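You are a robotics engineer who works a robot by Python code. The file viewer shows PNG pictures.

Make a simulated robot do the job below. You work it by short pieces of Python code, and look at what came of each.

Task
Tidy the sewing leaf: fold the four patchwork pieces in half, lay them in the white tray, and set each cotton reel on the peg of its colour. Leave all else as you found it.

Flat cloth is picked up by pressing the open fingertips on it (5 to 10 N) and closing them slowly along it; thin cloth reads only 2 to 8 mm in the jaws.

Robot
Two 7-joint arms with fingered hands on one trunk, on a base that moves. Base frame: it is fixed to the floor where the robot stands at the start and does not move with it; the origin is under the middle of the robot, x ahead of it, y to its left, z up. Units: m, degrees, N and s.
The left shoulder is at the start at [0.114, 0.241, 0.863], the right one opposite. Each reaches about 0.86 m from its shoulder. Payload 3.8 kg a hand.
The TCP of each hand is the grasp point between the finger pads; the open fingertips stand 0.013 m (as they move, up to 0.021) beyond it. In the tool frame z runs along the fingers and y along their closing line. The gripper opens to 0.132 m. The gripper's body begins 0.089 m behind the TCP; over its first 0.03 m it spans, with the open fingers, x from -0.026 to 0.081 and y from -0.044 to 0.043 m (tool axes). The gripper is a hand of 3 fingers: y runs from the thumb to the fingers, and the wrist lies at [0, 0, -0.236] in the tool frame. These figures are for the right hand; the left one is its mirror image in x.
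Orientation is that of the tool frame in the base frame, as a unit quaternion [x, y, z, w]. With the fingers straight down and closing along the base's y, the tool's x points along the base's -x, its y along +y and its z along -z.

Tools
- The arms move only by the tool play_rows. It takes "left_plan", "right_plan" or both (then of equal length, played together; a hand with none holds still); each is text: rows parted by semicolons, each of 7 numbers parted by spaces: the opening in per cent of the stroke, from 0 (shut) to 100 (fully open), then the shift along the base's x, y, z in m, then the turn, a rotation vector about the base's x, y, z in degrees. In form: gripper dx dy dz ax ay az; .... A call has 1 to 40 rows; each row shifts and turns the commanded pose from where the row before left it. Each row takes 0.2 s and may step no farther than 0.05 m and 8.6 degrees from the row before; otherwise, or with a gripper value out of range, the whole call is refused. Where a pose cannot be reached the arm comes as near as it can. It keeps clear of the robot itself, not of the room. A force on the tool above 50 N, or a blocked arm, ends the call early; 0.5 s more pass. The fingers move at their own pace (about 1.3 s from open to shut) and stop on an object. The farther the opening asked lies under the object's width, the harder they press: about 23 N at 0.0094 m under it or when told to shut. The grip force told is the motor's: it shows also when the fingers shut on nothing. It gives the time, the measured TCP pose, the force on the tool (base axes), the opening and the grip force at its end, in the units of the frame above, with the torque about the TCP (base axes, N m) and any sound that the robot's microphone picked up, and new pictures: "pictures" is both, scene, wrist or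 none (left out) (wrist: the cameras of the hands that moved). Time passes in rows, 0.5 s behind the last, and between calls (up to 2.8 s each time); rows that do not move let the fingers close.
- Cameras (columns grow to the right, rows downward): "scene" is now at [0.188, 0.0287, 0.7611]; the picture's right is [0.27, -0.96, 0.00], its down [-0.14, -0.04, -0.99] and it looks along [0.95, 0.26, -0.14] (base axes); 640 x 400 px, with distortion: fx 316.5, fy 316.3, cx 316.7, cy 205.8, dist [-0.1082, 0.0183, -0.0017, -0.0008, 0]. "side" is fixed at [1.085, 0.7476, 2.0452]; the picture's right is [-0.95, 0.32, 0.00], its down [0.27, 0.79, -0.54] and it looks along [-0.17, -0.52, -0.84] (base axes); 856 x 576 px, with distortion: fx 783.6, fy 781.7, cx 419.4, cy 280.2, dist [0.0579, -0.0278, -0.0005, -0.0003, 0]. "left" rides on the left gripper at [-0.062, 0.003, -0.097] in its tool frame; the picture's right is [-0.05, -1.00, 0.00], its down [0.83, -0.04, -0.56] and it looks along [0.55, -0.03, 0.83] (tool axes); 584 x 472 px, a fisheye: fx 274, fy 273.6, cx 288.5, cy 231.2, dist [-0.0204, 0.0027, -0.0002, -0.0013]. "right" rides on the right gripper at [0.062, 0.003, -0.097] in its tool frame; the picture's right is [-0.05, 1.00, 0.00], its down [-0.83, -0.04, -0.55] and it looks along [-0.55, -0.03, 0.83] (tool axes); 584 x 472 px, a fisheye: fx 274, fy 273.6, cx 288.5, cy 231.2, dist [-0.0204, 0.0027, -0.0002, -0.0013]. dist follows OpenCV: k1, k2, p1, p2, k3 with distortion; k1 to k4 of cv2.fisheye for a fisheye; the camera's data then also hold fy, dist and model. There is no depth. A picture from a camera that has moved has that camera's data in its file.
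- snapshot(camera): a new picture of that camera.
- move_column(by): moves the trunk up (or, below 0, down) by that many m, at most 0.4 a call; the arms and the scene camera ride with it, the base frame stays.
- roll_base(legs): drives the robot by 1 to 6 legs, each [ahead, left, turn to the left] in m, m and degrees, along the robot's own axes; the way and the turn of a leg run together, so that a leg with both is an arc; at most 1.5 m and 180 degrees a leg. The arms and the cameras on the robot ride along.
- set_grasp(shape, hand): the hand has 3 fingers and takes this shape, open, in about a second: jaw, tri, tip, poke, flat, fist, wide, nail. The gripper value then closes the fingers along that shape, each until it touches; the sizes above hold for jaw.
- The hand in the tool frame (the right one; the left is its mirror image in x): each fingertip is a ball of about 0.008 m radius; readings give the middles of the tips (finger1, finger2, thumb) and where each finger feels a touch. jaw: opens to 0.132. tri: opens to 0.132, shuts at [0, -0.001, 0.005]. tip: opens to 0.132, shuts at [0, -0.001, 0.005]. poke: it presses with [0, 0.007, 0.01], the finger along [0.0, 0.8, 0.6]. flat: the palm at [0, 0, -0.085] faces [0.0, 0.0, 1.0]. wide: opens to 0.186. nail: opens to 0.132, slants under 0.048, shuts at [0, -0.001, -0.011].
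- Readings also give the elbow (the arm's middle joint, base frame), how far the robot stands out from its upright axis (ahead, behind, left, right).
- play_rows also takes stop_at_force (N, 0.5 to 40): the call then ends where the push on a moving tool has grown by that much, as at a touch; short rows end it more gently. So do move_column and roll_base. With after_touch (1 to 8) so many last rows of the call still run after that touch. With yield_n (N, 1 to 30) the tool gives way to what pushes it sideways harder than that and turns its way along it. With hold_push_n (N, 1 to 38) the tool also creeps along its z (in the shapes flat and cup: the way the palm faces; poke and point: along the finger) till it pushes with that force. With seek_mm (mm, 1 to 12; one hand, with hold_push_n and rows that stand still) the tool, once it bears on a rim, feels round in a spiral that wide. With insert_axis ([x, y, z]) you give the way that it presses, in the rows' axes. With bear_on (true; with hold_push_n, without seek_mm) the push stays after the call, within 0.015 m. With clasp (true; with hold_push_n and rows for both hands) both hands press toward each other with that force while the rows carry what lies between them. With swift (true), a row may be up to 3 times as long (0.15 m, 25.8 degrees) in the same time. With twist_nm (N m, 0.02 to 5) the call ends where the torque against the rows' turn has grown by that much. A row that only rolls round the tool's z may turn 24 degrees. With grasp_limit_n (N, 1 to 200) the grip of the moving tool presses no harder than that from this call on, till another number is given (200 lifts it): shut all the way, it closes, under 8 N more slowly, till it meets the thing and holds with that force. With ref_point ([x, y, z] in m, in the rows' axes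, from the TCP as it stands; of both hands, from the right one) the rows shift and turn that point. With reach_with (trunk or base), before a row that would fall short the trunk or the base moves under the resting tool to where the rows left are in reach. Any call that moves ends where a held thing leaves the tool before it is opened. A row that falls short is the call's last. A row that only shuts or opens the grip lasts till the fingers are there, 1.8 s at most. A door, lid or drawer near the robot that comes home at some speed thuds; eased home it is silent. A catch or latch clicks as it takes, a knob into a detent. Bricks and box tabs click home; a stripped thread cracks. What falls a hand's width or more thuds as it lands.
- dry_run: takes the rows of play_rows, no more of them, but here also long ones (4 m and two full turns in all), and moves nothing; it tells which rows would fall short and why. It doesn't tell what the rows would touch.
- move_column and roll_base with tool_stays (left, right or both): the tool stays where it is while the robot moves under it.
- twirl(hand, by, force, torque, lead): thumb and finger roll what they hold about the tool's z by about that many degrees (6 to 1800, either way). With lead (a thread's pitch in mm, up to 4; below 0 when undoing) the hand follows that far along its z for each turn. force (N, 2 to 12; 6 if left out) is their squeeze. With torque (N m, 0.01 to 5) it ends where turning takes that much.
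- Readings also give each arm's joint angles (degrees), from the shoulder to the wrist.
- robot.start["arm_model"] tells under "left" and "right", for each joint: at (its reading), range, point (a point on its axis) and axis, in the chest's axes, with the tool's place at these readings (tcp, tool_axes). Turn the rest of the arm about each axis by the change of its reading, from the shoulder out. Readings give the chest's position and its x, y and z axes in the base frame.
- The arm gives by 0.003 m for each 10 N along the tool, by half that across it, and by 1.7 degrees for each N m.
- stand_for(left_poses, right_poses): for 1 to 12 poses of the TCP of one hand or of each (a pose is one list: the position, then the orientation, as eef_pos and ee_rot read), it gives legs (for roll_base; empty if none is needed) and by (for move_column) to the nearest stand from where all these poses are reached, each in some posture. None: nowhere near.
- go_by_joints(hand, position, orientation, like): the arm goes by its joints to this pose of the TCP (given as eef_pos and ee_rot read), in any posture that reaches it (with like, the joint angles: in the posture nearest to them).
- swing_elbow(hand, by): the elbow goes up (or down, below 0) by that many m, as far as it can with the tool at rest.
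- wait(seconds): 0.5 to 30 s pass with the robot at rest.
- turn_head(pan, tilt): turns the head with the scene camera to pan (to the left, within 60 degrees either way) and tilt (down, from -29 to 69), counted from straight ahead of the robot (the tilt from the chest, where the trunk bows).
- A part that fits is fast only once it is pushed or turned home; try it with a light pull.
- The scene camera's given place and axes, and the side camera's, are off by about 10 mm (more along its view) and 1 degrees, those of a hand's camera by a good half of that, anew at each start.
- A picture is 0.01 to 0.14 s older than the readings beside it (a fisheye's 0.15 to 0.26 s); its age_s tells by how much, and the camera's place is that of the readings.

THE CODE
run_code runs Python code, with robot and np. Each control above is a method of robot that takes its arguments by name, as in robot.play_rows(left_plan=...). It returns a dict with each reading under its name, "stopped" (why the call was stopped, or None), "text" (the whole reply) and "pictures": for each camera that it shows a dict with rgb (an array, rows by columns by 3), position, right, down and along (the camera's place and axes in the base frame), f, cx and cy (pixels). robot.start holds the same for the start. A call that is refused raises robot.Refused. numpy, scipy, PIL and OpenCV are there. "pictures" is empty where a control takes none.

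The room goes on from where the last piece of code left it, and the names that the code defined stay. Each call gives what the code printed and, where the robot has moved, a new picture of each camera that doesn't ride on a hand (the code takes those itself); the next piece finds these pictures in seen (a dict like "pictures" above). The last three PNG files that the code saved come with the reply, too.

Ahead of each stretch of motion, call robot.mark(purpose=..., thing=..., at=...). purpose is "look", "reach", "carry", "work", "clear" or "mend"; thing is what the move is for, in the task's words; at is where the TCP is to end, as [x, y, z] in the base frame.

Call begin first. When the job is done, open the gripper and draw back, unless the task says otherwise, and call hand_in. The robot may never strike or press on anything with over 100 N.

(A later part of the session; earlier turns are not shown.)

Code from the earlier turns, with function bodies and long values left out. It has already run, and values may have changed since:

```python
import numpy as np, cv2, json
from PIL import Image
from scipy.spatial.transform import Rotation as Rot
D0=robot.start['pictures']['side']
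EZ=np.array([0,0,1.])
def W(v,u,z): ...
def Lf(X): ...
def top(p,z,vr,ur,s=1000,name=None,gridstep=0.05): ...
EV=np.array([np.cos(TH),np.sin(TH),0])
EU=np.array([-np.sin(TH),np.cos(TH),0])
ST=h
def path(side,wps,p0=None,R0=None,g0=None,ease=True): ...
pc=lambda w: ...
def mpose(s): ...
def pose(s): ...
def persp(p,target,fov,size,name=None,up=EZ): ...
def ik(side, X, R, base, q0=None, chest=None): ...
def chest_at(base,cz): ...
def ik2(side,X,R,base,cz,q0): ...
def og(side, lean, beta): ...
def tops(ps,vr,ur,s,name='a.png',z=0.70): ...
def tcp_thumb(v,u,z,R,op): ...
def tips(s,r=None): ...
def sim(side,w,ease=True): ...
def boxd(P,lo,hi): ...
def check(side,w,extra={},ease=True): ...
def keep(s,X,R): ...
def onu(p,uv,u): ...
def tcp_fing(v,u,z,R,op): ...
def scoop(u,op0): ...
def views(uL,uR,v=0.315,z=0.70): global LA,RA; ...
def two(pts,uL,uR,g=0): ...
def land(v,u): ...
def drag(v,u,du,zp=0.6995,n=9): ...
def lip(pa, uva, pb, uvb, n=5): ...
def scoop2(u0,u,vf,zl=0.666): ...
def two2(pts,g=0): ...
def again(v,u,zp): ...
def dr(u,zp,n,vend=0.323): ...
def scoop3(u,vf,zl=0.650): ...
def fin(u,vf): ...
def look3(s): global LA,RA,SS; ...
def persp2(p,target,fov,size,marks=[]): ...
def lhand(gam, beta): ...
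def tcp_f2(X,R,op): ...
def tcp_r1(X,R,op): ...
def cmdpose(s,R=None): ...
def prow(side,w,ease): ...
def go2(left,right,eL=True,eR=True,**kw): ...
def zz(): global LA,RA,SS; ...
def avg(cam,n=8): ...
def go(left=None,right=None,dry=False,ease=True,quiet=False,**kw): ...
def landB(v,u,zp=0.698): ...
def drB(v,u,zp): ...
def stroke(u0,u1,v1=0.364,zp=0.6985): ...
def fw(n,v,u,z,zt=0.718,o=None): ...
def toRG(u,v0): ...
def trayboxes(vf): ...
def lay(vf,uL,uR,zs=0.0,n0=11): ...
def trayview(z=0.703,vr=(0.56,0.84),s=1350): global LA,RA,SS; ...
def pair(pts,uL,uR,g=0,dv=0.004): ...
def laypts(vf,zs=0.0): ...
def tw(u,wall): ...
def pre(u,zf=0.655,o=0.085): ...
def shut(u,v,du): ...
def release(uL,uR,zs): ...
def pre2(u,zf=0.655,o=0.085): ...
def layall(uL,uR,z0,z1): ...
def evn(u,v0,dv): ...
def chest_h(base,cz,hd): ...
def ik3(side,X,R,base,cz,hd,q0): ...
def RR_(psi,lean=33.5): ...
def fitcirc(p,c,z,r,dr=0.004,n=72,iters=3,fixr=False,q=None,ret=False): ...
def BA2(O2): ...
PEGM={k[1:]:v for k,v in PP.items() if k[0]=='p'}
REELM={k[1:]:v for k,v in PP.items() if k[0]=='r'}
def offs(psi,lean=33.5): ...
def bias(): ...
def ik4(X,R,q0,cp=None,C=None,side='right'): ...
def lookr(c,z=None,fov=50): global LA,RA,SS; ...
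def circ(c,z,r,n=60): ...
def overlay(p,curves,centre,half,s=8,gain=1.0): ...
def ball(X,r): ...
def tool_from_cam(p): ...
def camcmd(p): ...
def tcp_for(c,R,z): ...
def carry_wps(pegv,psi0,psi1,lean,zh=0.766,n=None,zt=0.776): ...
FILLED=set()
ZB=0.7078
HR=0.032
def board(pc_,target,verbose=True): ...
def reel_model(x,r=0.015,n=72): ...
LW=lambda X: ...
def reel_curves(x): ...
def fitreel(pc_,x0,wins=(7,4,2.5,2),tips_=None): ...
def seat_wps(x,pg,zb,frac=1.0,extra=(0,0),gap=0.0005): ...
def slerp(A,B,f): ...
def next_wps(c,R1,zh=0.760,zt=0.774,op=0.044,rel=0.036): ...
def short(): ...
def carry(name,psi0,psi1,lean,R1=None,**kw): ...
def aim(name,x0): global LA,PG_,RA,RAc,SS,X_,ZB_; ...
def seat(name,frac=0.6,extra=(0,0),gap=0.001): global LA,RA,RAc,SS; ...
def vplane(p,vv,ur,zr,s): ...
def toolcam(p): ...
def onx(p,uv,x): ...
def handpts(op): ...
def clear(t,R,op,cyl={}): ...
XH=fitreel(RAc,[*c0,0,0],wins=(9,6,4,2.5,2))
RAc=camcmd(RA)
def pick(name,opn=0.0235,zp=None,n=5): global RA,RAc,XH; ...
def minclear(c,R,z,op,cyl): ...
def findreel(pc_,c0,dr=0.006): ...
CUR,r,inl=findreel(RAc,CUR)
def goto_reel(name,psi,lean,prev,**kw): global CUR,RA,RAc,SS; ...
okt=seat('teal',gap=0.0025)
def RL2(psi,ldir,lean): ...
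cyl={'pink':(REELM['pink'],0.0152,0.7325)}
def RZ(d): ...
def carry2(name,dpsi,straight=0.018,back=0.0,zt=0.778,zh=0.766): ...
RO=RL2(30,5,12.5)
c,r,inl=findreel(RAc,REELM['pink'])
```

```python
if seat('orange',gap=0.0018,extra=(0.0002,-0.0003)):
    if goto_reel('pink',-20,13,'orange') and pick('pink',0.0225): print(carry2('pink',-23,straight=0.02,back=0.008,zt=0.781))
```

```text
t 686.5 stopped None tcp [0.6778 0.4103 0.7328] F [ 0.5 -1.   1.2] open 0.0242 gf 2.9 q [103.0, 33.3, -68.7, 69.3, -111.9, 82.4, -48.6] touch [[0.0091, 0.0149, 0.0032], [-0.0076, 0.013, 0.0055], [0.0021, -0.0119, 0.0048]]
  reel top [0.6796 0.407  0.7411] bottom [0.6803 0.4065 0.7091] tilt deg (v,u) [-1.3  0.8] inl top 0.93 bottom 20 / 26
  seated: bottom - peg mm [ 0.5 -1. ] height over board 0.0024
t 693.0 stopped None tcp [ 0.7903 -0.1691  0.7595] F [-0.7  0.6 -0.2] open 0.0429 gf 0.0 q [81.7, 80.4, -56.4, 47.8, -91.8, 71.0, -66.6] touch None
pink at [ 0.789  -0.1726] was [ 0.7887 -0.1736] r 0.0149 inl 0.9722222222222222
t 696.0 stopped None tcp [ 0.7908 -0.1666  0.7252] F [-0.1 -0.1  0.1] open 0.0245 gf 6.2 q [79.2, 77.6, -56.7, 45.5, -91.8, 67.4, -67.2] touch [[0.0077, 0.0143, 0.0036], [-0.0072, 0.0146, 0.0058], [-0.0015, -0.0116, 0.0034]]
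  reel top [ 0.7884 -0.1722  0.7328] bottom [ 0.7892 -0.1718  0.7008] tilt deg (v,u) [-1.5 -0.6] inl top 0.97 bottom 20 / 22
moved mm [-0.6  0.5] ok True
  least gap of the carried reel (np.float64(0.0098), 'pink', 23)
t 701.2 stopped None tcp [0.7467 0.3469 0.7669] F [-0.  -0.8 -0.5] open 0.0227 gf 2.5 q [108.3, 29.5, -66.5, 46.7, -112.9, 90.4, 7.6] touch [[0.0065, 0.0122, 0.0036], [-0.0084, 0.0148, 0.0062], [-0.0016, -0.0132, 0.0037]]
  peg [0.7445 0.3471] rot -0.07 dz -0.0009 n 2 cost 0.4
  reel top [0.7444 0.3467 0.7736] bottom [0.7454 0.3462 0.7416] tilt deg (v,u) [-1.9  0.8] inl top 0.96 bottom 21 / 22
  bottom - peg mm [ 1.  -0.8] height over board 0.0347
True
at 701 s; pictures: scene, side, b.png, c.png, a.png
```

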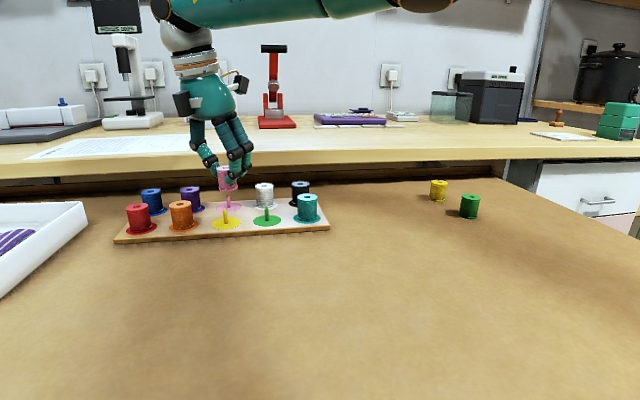

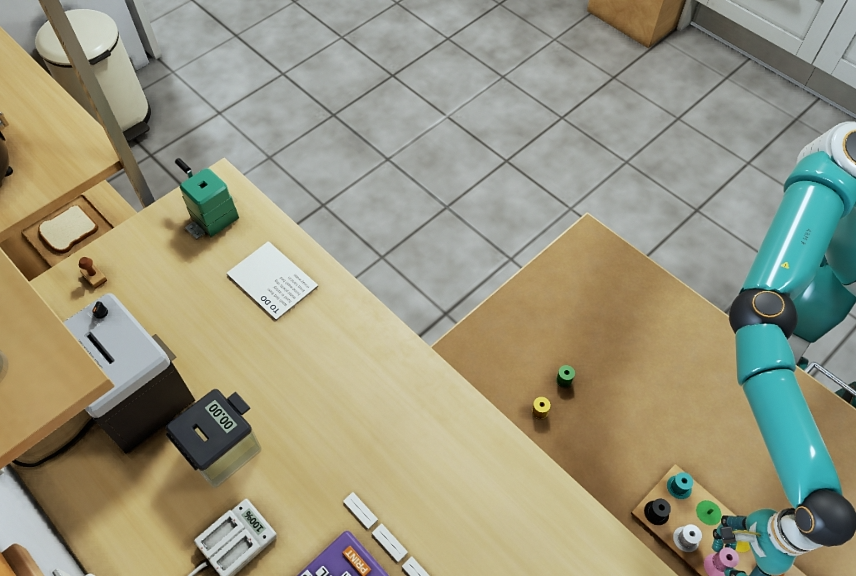

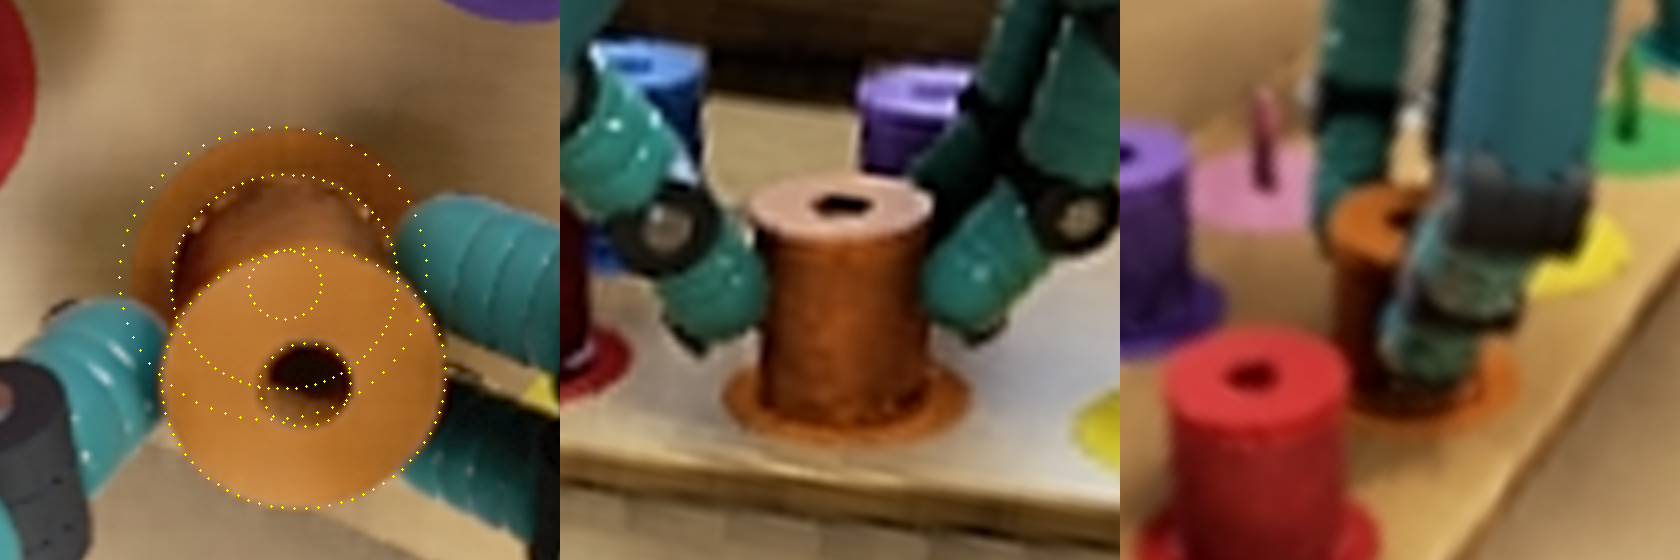

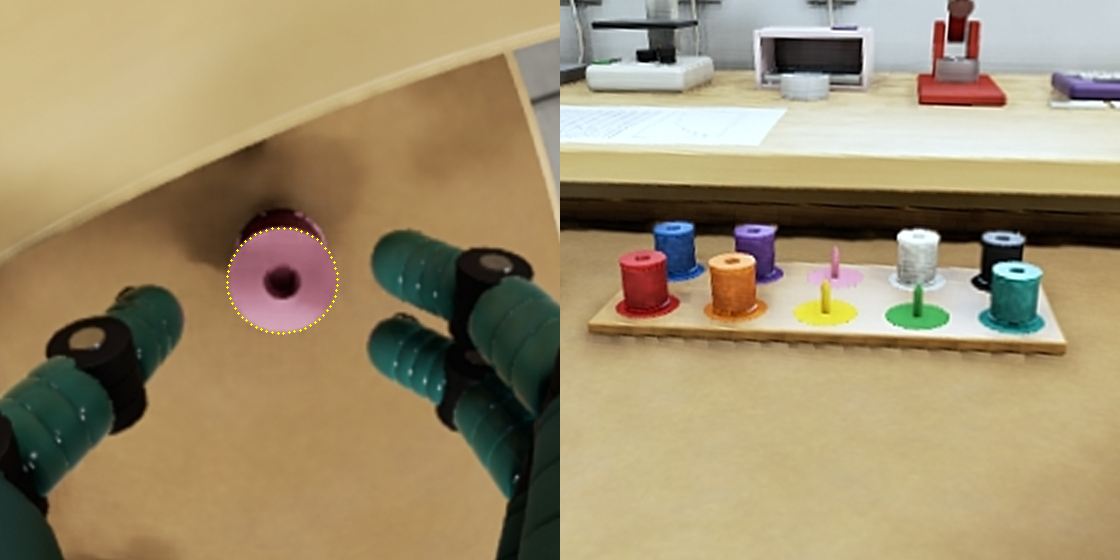

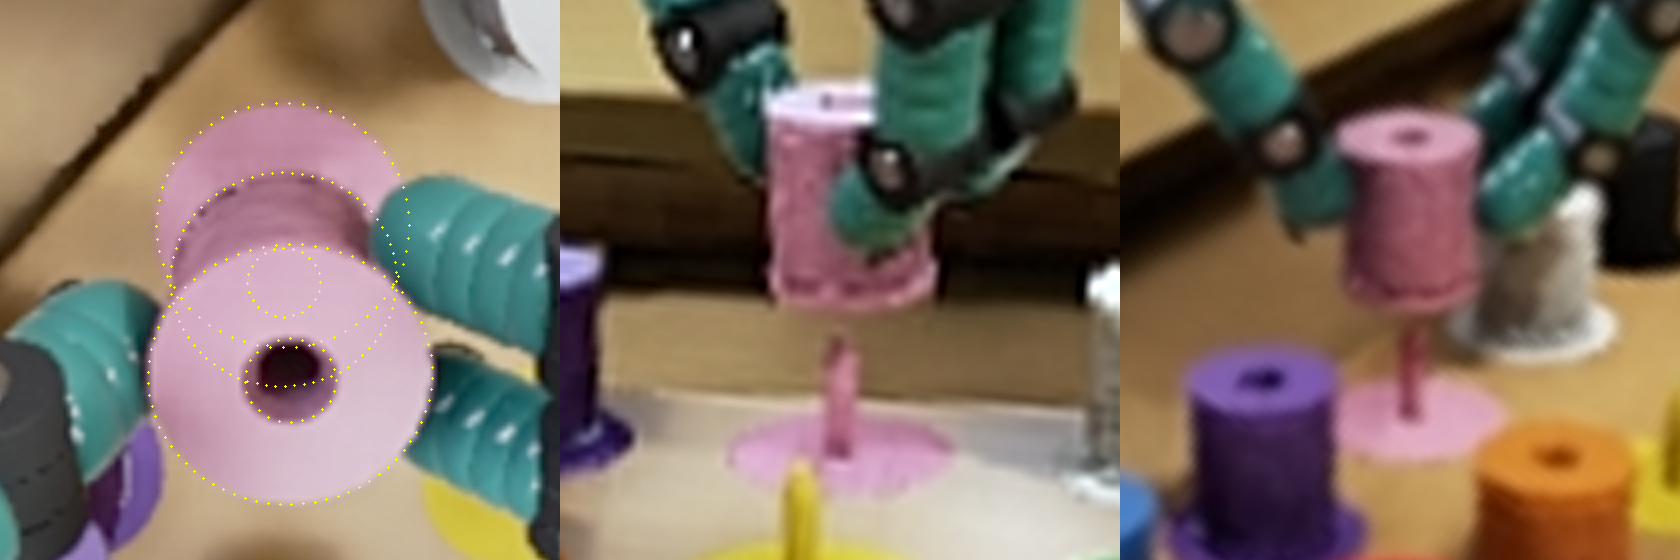

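```python
REELM['yellow']=np.array([0.746,-0.036]); REELM['green']=np.array([0.6645,-0.0465])
if seat('pink',gap=0.0018,extra=(-0.0002,0.0008)):
    if goto_reel('yellow',-20,6,'pink') and pick('yellow',0.0225): print(carry2('yellow',-20,zt=0.781))
```

```text
t 703.8 stopped None tcp [0.7477 0.3496 0.7339] F [-0.2 -0.9  1.4] open 0.0214 gf 0.7 q [106.2, 27.5, -67.0, 43.1, -113.1, 87.1, 6.6] touch [[0.0074, 0.0137, 0.0054], [-0.0083, 0.0151, 0.006], [-0.0002, -0.0116, 0.0043]]
  reel top [0.7441 0.348  0.7401] bottom [0.7437 0.347  0.7081] tilt deg (v,u) [0.6 1.6] inl top 0.99 bottom 12 / 20
  seated: bottom - peg mm [-0.7 -0. ] height over board 0.0012
t 709.0 stopped None tcp [ 0.7495 -0.0322  0.7593] F [ 0.1 -0.5 -0.5] open 0.0434 gf 0.2 q [83.5, 80.1, -56.8, 71.2, -94.1, 79.1, -43.1] touch None
yellow at [ 0.7436 -0.0361] was [ 0.746 -0.036] r 0.015 inl 0.9861111111111112
t 711.8 stopped None tcp [ 0.7461 -0.0318  0.7221] F [0.1 0.  0. ] open 0.0252 gf 8.3 q [80.3, 78.4, -57.5, 70.5, -95.1, 75.1, -42.7] touch [[0.0067, 0.0152, 0.0037], [-0.0073, 0.0146, 0.0052], [-0.0003, -0.0109, 0.0031]]
  reel top [ 0.7429 -0.0367  0.7335] bottom [ 0.7437 -0.0352  0.7015] tilt deg (v,u) [-1.4 -2.7] inl top 0.99 bottom 19 / 25
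moved mm [-0.7 -0.6] ok True
  least gap of the carried reel (np.float64(0.0105), 'yellow', 18)
t 716.1 stopped None tcp [0.6846 0.3475 0.7674] F [ 0.3  0.3 -0.5] open 0.0245 gf 4.6 q [103.5, 38.3, -64.2, 68.4, -106.8, 93.1, 16.2] touch [[0.007, 0.015, 0.0041], [-0.0068, 0.0147, 0.0046], [-0.0002, -0.0127, 0.0038]]
  peg [0.678 0.348] rot 0.49 dz -0.0 n 2 cost 0.5
  reel top [0.68   0.3451 0.7747] bottom [0.6819 0.3457 0.7428] tilt deg (v,u) [-3.3 -1.1] inl top 0.93 bottom 17 / 26
  bottom - peg mm [ 3.8 -2.3] height over board 0.035
True
at 716 s; pictures: scene, side, b.png, c.png, a.png
```

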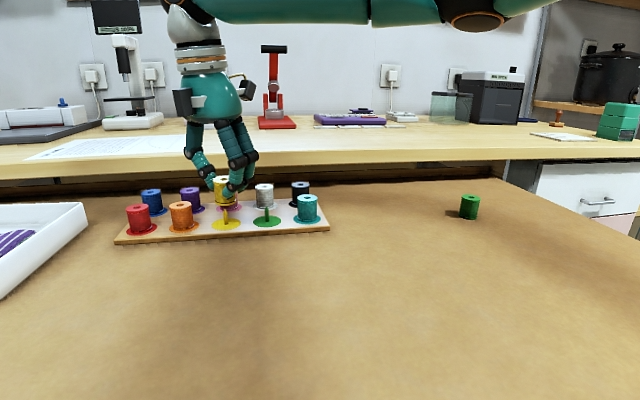

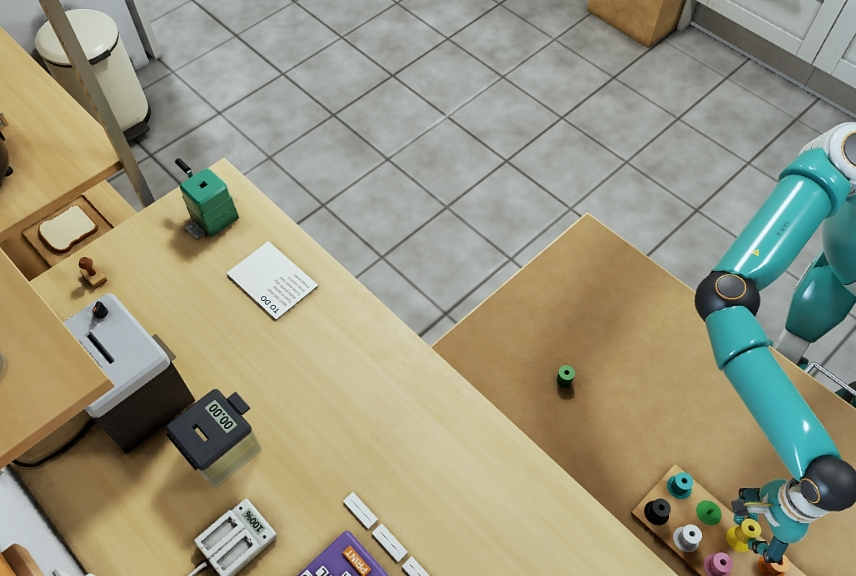

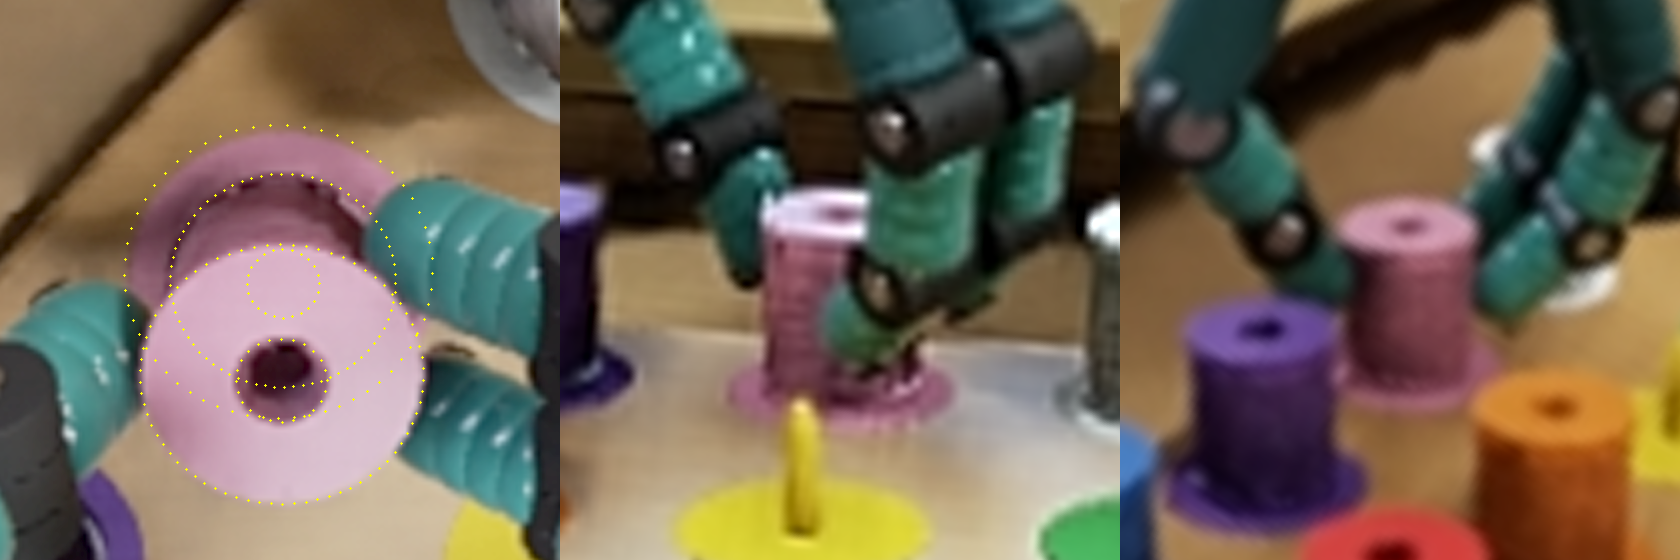

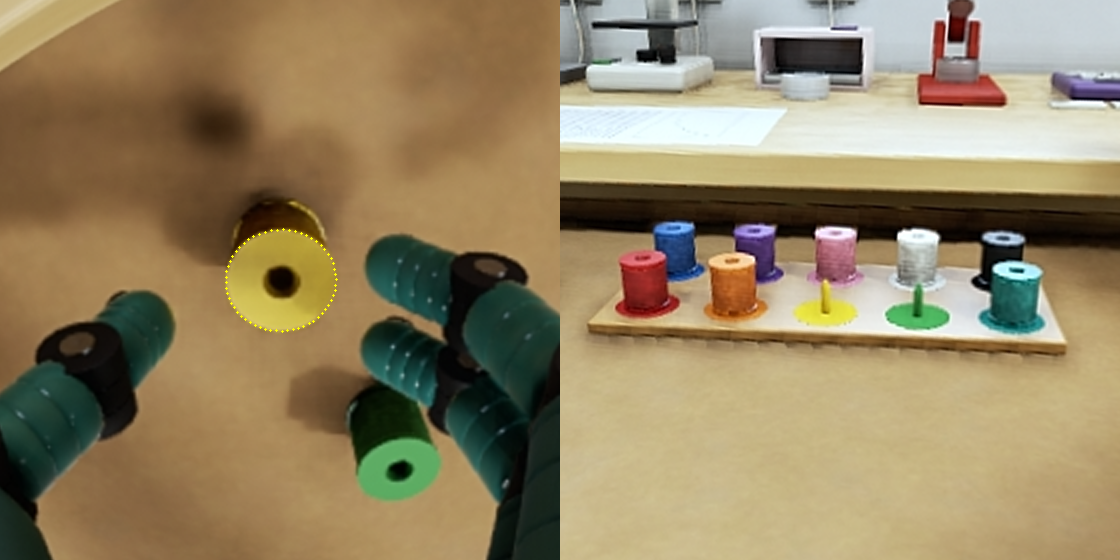

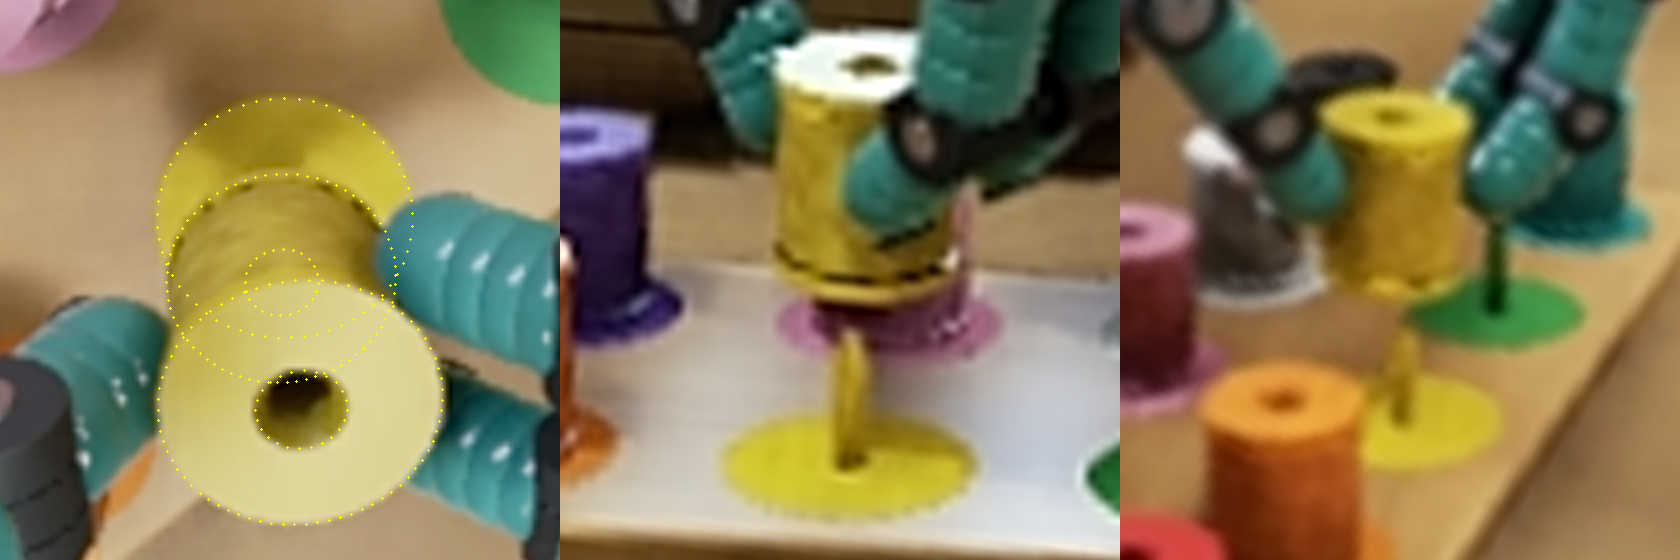

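```python
if seat('yellow',gap=0.0018,extra=(0.0003,0.0)):
    if goto_reel('green',-35,6,'yellow') and pick('green',0.0228): print(carry2('green',-11,zt=0.781))
```

```text
t 718.9 stopped None tcp [0.6815 0.3505 0.7325] F [ 1.4 -1.3  0.1] open 0.0232 gf 3.2 q [101.6, 35.7, -65.3, 64.4, -107.1, 91.1, 14.5] touch [[0.0067, 0.0149, 0.0052], [-0.0055, 0.0146, 0.0048], [0.0003, -0.0118, 0.0034]]
  reel top [0.6773 0.348  0.7413] bottom [0.6783 0.3478 0.7093] tilt deg (v,u) [-1.8  0.4] inl top 0.99 bottom 16 / 26
  seated: bottom - peg mm [ 0.3 -0.2] height over board 0.0015
t 724.1 stopped None tcp [ 0.6654 -0.0432  0.7613] F [-0.6  1.1  0.5] open 0.0423 gf 0.1 q [73.3, 93.7, -54.4, 94.6, -91.8, 74.6, -17.1] touch None
green at [ 0.6642 -0.0445] was [ 0.6645 -0.0465] r 0.0148 inl 0.9722222222222222
t 727.2 stopped None tcp [ 0.6654 -0.0419  0.7242] F [ 0.2  0.1 -0.1] open 0.025 gf 7.9 q [73.0, 91.9, -58.5, 93.9, -93.6, 70.3, -16.0] touch [[0.0073, 0.0145, 0.0042], [-0.0061, 0.0157, 0.0056], [-0.0002, -0.0123, 0.0024]]
  reel top [ 0.6642 -0.0446  0.7323] bottom [ 0.6654 -0.0445  0.7004] tilt deg (v,u) [-2.1 -0.1] inl top 0.97 bottom 19 / 25
moved mm [ 0.  -0.1] ok True
  least gap of the carried reel (np.float64(0.0094), 'green', 16)
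t 731.1 stopped None tcp [0.6839 0.2874 0.7668] F [ 0.5 -0.4 -0.3] open 0.023 gf 2.4 q [99.5, 47.5, -62.1, 77.9, -105.7, 94.2, 21.4] touch [[0.0062, 0.0152, 0.0054], [-0.0071, 0.0145, 0.0048], [0.0, -0.0111, 0.0036]]
  peg [0.6816 0.2868] rot 0.23 dz 0.0 n 1 cost 0.1
  reel top [0.6813 0.2854 0.7733] bottom [0.6824 0.2849 0.7414] tilt deg (v,u) [-2.   0.8] inl top 0.99 bottom 17 / 25
  bottom - peg mm [ 0.7 -1.9] height over board 0.0335
True
at 731 s; pictures: scene, side, b.png, c.png, a.png
```

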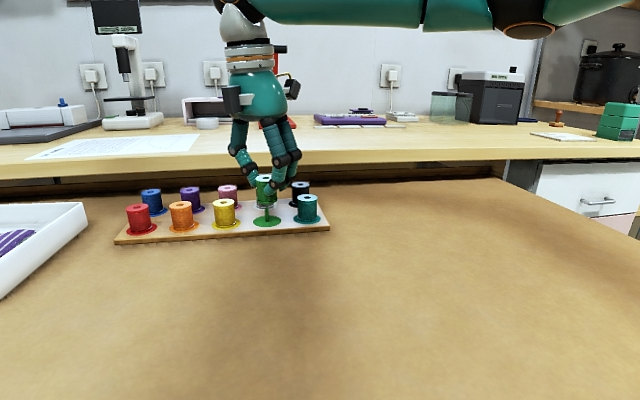

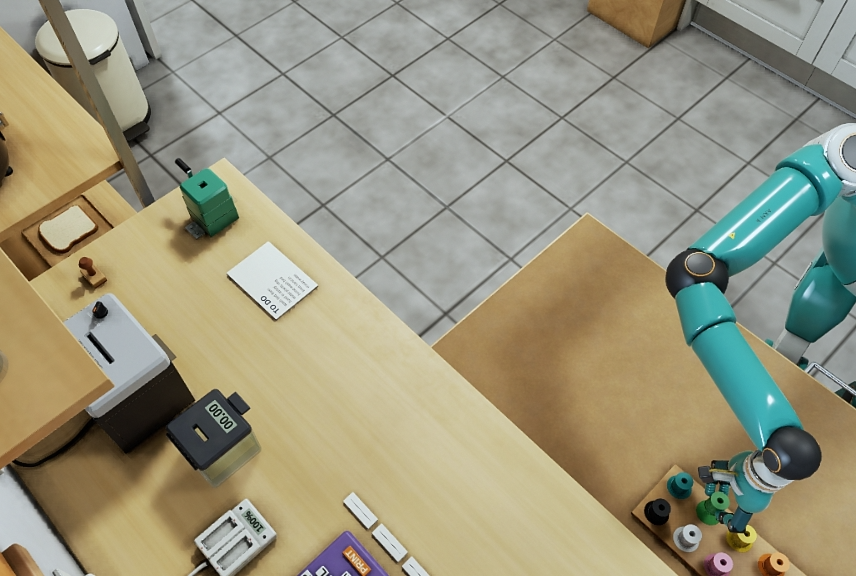

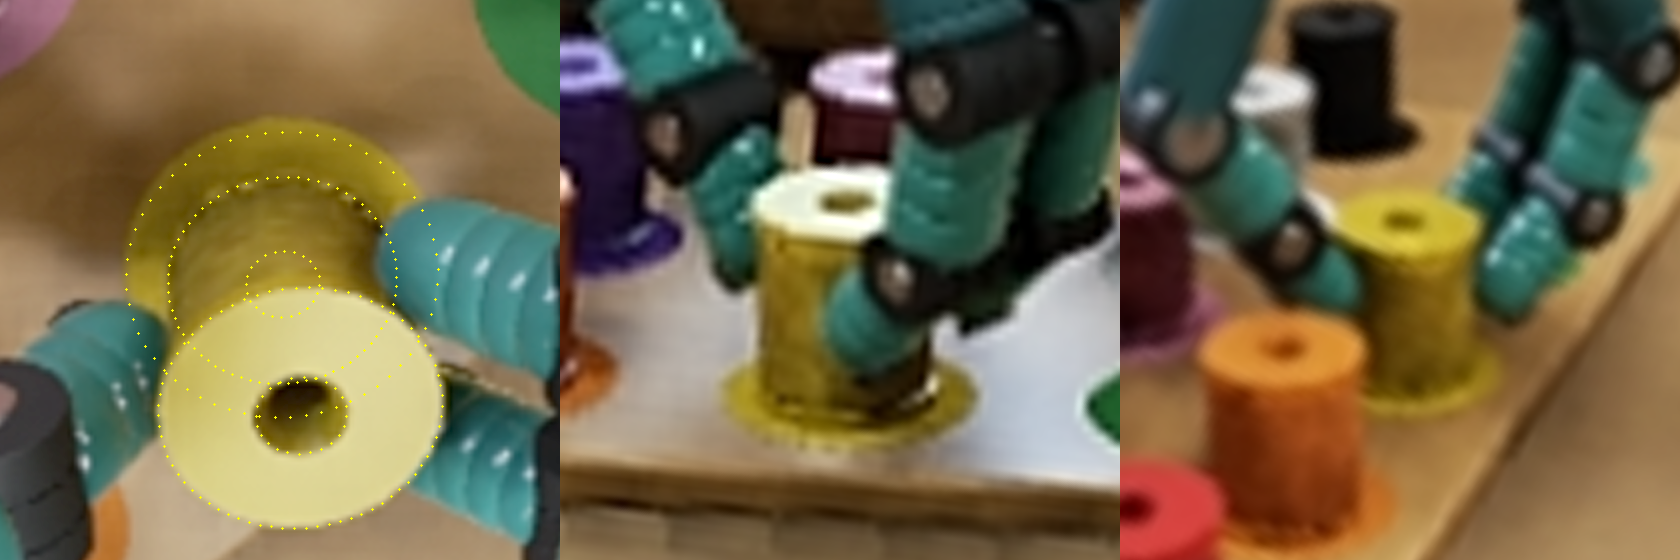

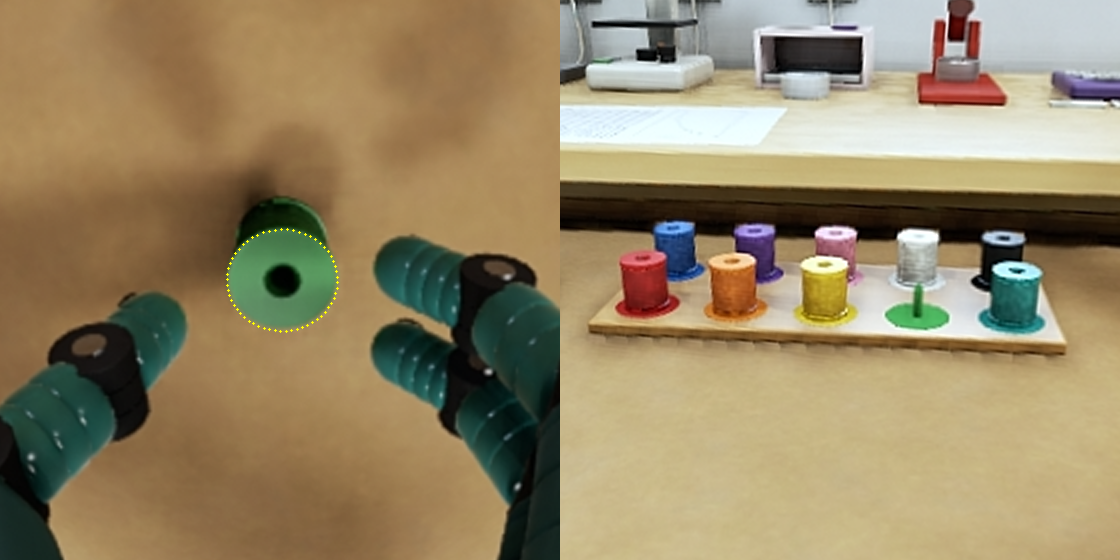

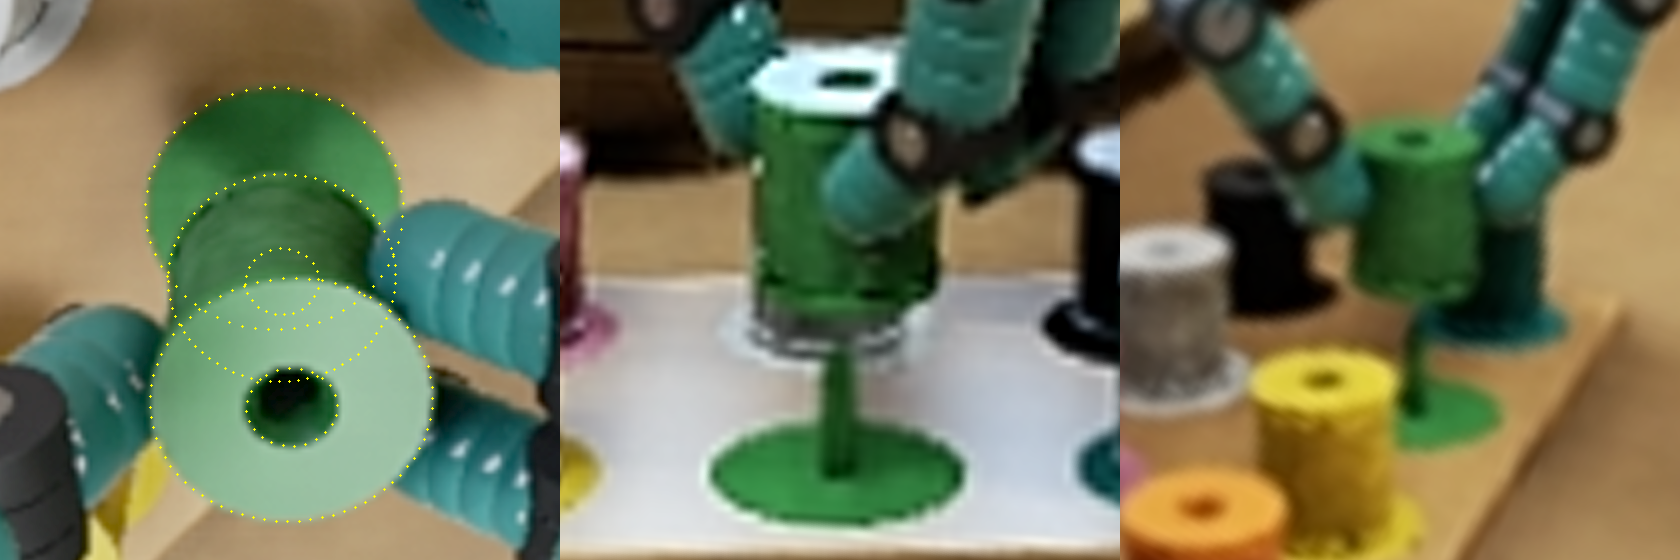

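```python
if seat('green',gap=0.0018):
    FILLED.add('green'); p0=Lf(pose('right')[0]); R0=pose('right')[1]
    w=[(2,None,None,pc(0.036)),(3,(p0[0],p0[1],p0[2]+0.026),None,pc(0.036)),(7,(p0[0]-0.04,p0[1]+0.01,0.86),RR_(-15,24),pc(0.09))]
    robot.mark(purpose='clear',thing='green cotton reel',at=[float(a) for a in W(*w[-1][1])])
    go(right=w,quiet=True); short()
    RA=avg('right',6); RAc=camcmd(RA); SS=avg('scene',6); LA=avg('left',6)
    Image.fromarray(np.vstack([top(RAc,0.74,(0.63,0.80),(0.17,0.52),3000,gridstep=0),cv2.resize(persp(SS,W(0.71,0.345,0.72),40,1050),(1050,1050))[380:700]])).save('a.png') if top(RAc,0.74,(0.63,0.80),(0.17,0.52),3000,gridstep=0).shape[1]==1050 else top(RAc,0.74,(0.63,0.80),(0.17,0.52),3000,'a.png',gridstep=0)
    persp(SS,W(0.71,0.345,0.72),40,1050,'c.png')
    for k in PEGM:
        c,r,inl=fitcirc(RAc,PEGM[k],ZB+HR,0.015,dr=0.005); print(k,((c-PEGM[k])*1000).round(1),round(r,4),round(inl,2))
```

```text
t 734.0 stopped None tcp [0.6832 0.2892 0.7349] F [-0.8  0.6 -0.5] open 0.0236 gf 0.9 q [97.1, 45.9, -62.9, 75.2, -106.5, 91.1, 20.3] touch [[0.0072, 0.0149, 0.0048], [-0.0067, 0.0152, 0.006], [-0.0003, -0.0122, 0.0042]]
  reel top [0.6812 0.2869 0.7409] bottom [0.6804 0.2873 0.7089] tilt deg (v,u) [ 1.4 -0.7] inl top 0.96 bottom 20 / 25
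  seated: bottom - peg mm [-1.2  0.5] height over board 0.001
t 737.6 stopped None tcp [0.645  0.3001 0.8601] F [0.9 0.5 0.4] open 0.0877 gf 0.1 q [107.7, 53.7, -65.3, 104.2, -113.0, 100.4, 11.2] touch None
teal [-1.4  0.6] 0.0149 0.88
green [-0.8  1.4] 0.015 0.99
yellow [-2.   1.8] 0.0151 1.0
orange [-2.   1.8] 0.015 0.81
red [-1.8  1.2] 0.0148 0.96
black [-0.2  1.1] 0.015 0.94
white [-1.4  1.5] 0.0152 0.97
pink [-0.3  1.2] 0.0151 1.0
purple [-0.9  0.5] 0.0152 0.92
blue [-0.3  0.8] 0.015 0.9
at 738 s; pictures: scene, side, b.png, a.png, c.png
```

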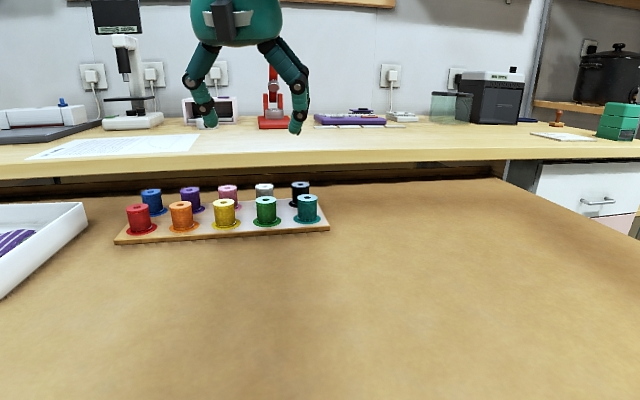

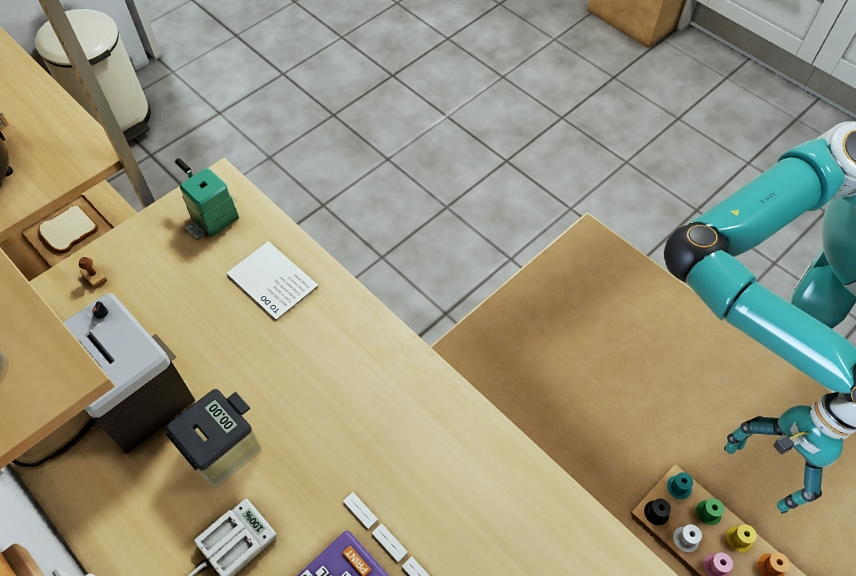

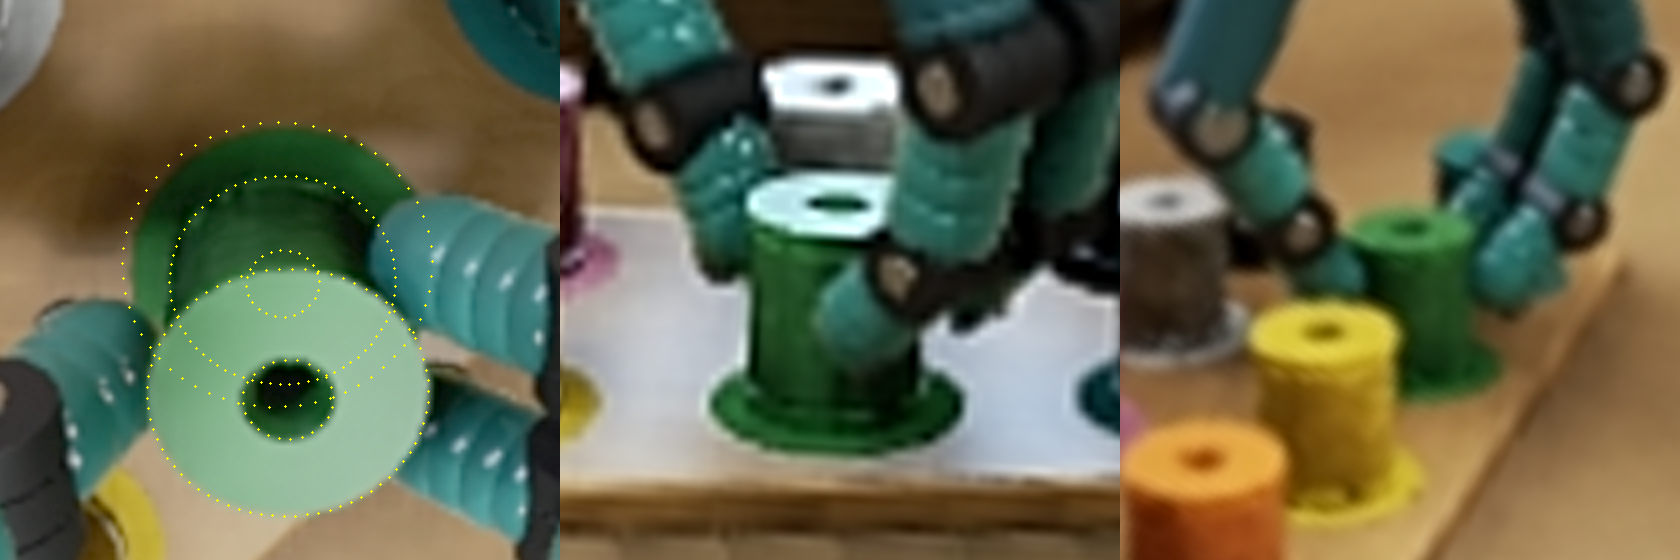

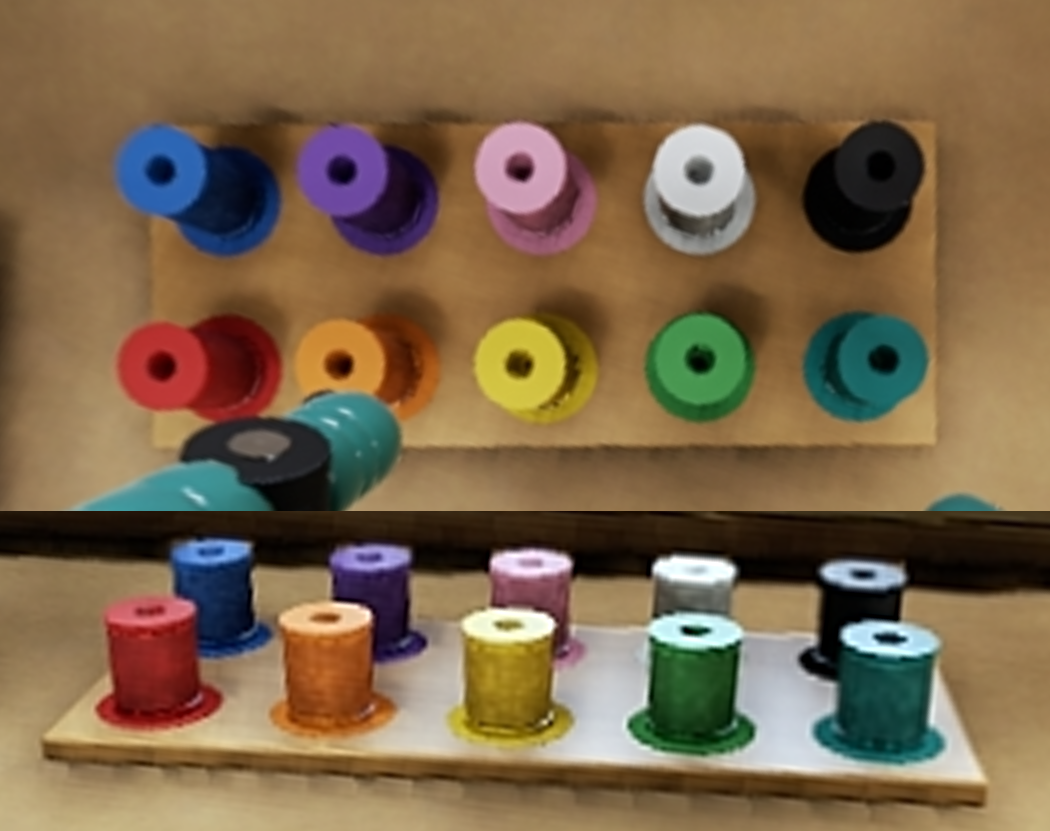

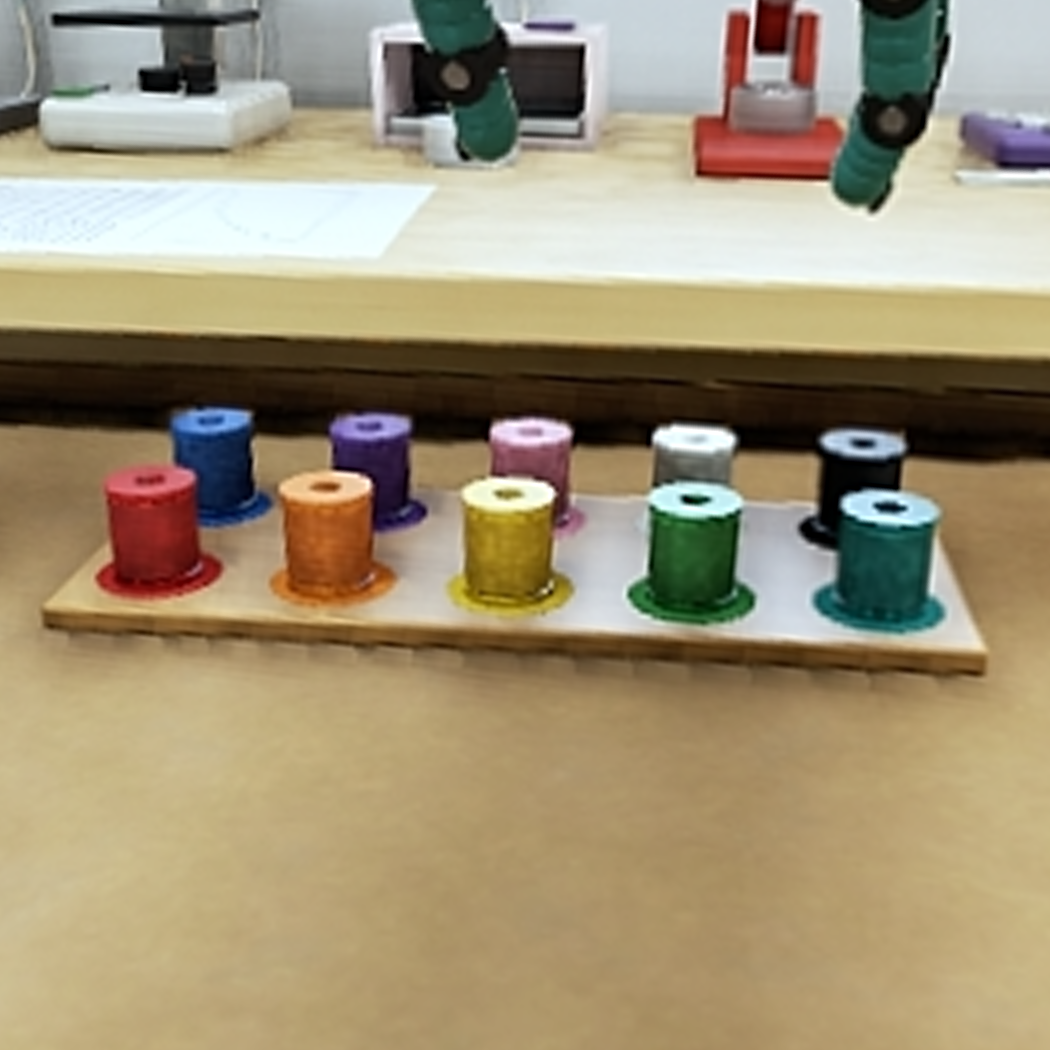

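```python
DV=avg('side',6)
d0=D0['rgb'].astype(float); d1=DV['rgb'].astype(float); d1*=d0.mean()/d1.mean()
Image.fromarray(np.vstack([np.hstack([D0['rgb'],DV['rgb']]),np.hstack([np.clip(np.abs(d1-d0)*3,0,255).astype(np.uint8),cv2.resize(np.hstack([top(D0,0.70,(0.28,0.40),(-0.32,-0.22),4000),top(DV,0.70,(0.28,0.40),(-0.32,-0.22),4000)]),(856,576))])])).save('a.png')
Image.fromarray(np.hstack([LA['rgb'],RA['rgb']])).save('b.png')
top(LA,0.713,(0.52,0.78),(0.55,0.94),2400,'c.png');
```

```text
at 738 s; pictures: a.png, b.png, c.png
```

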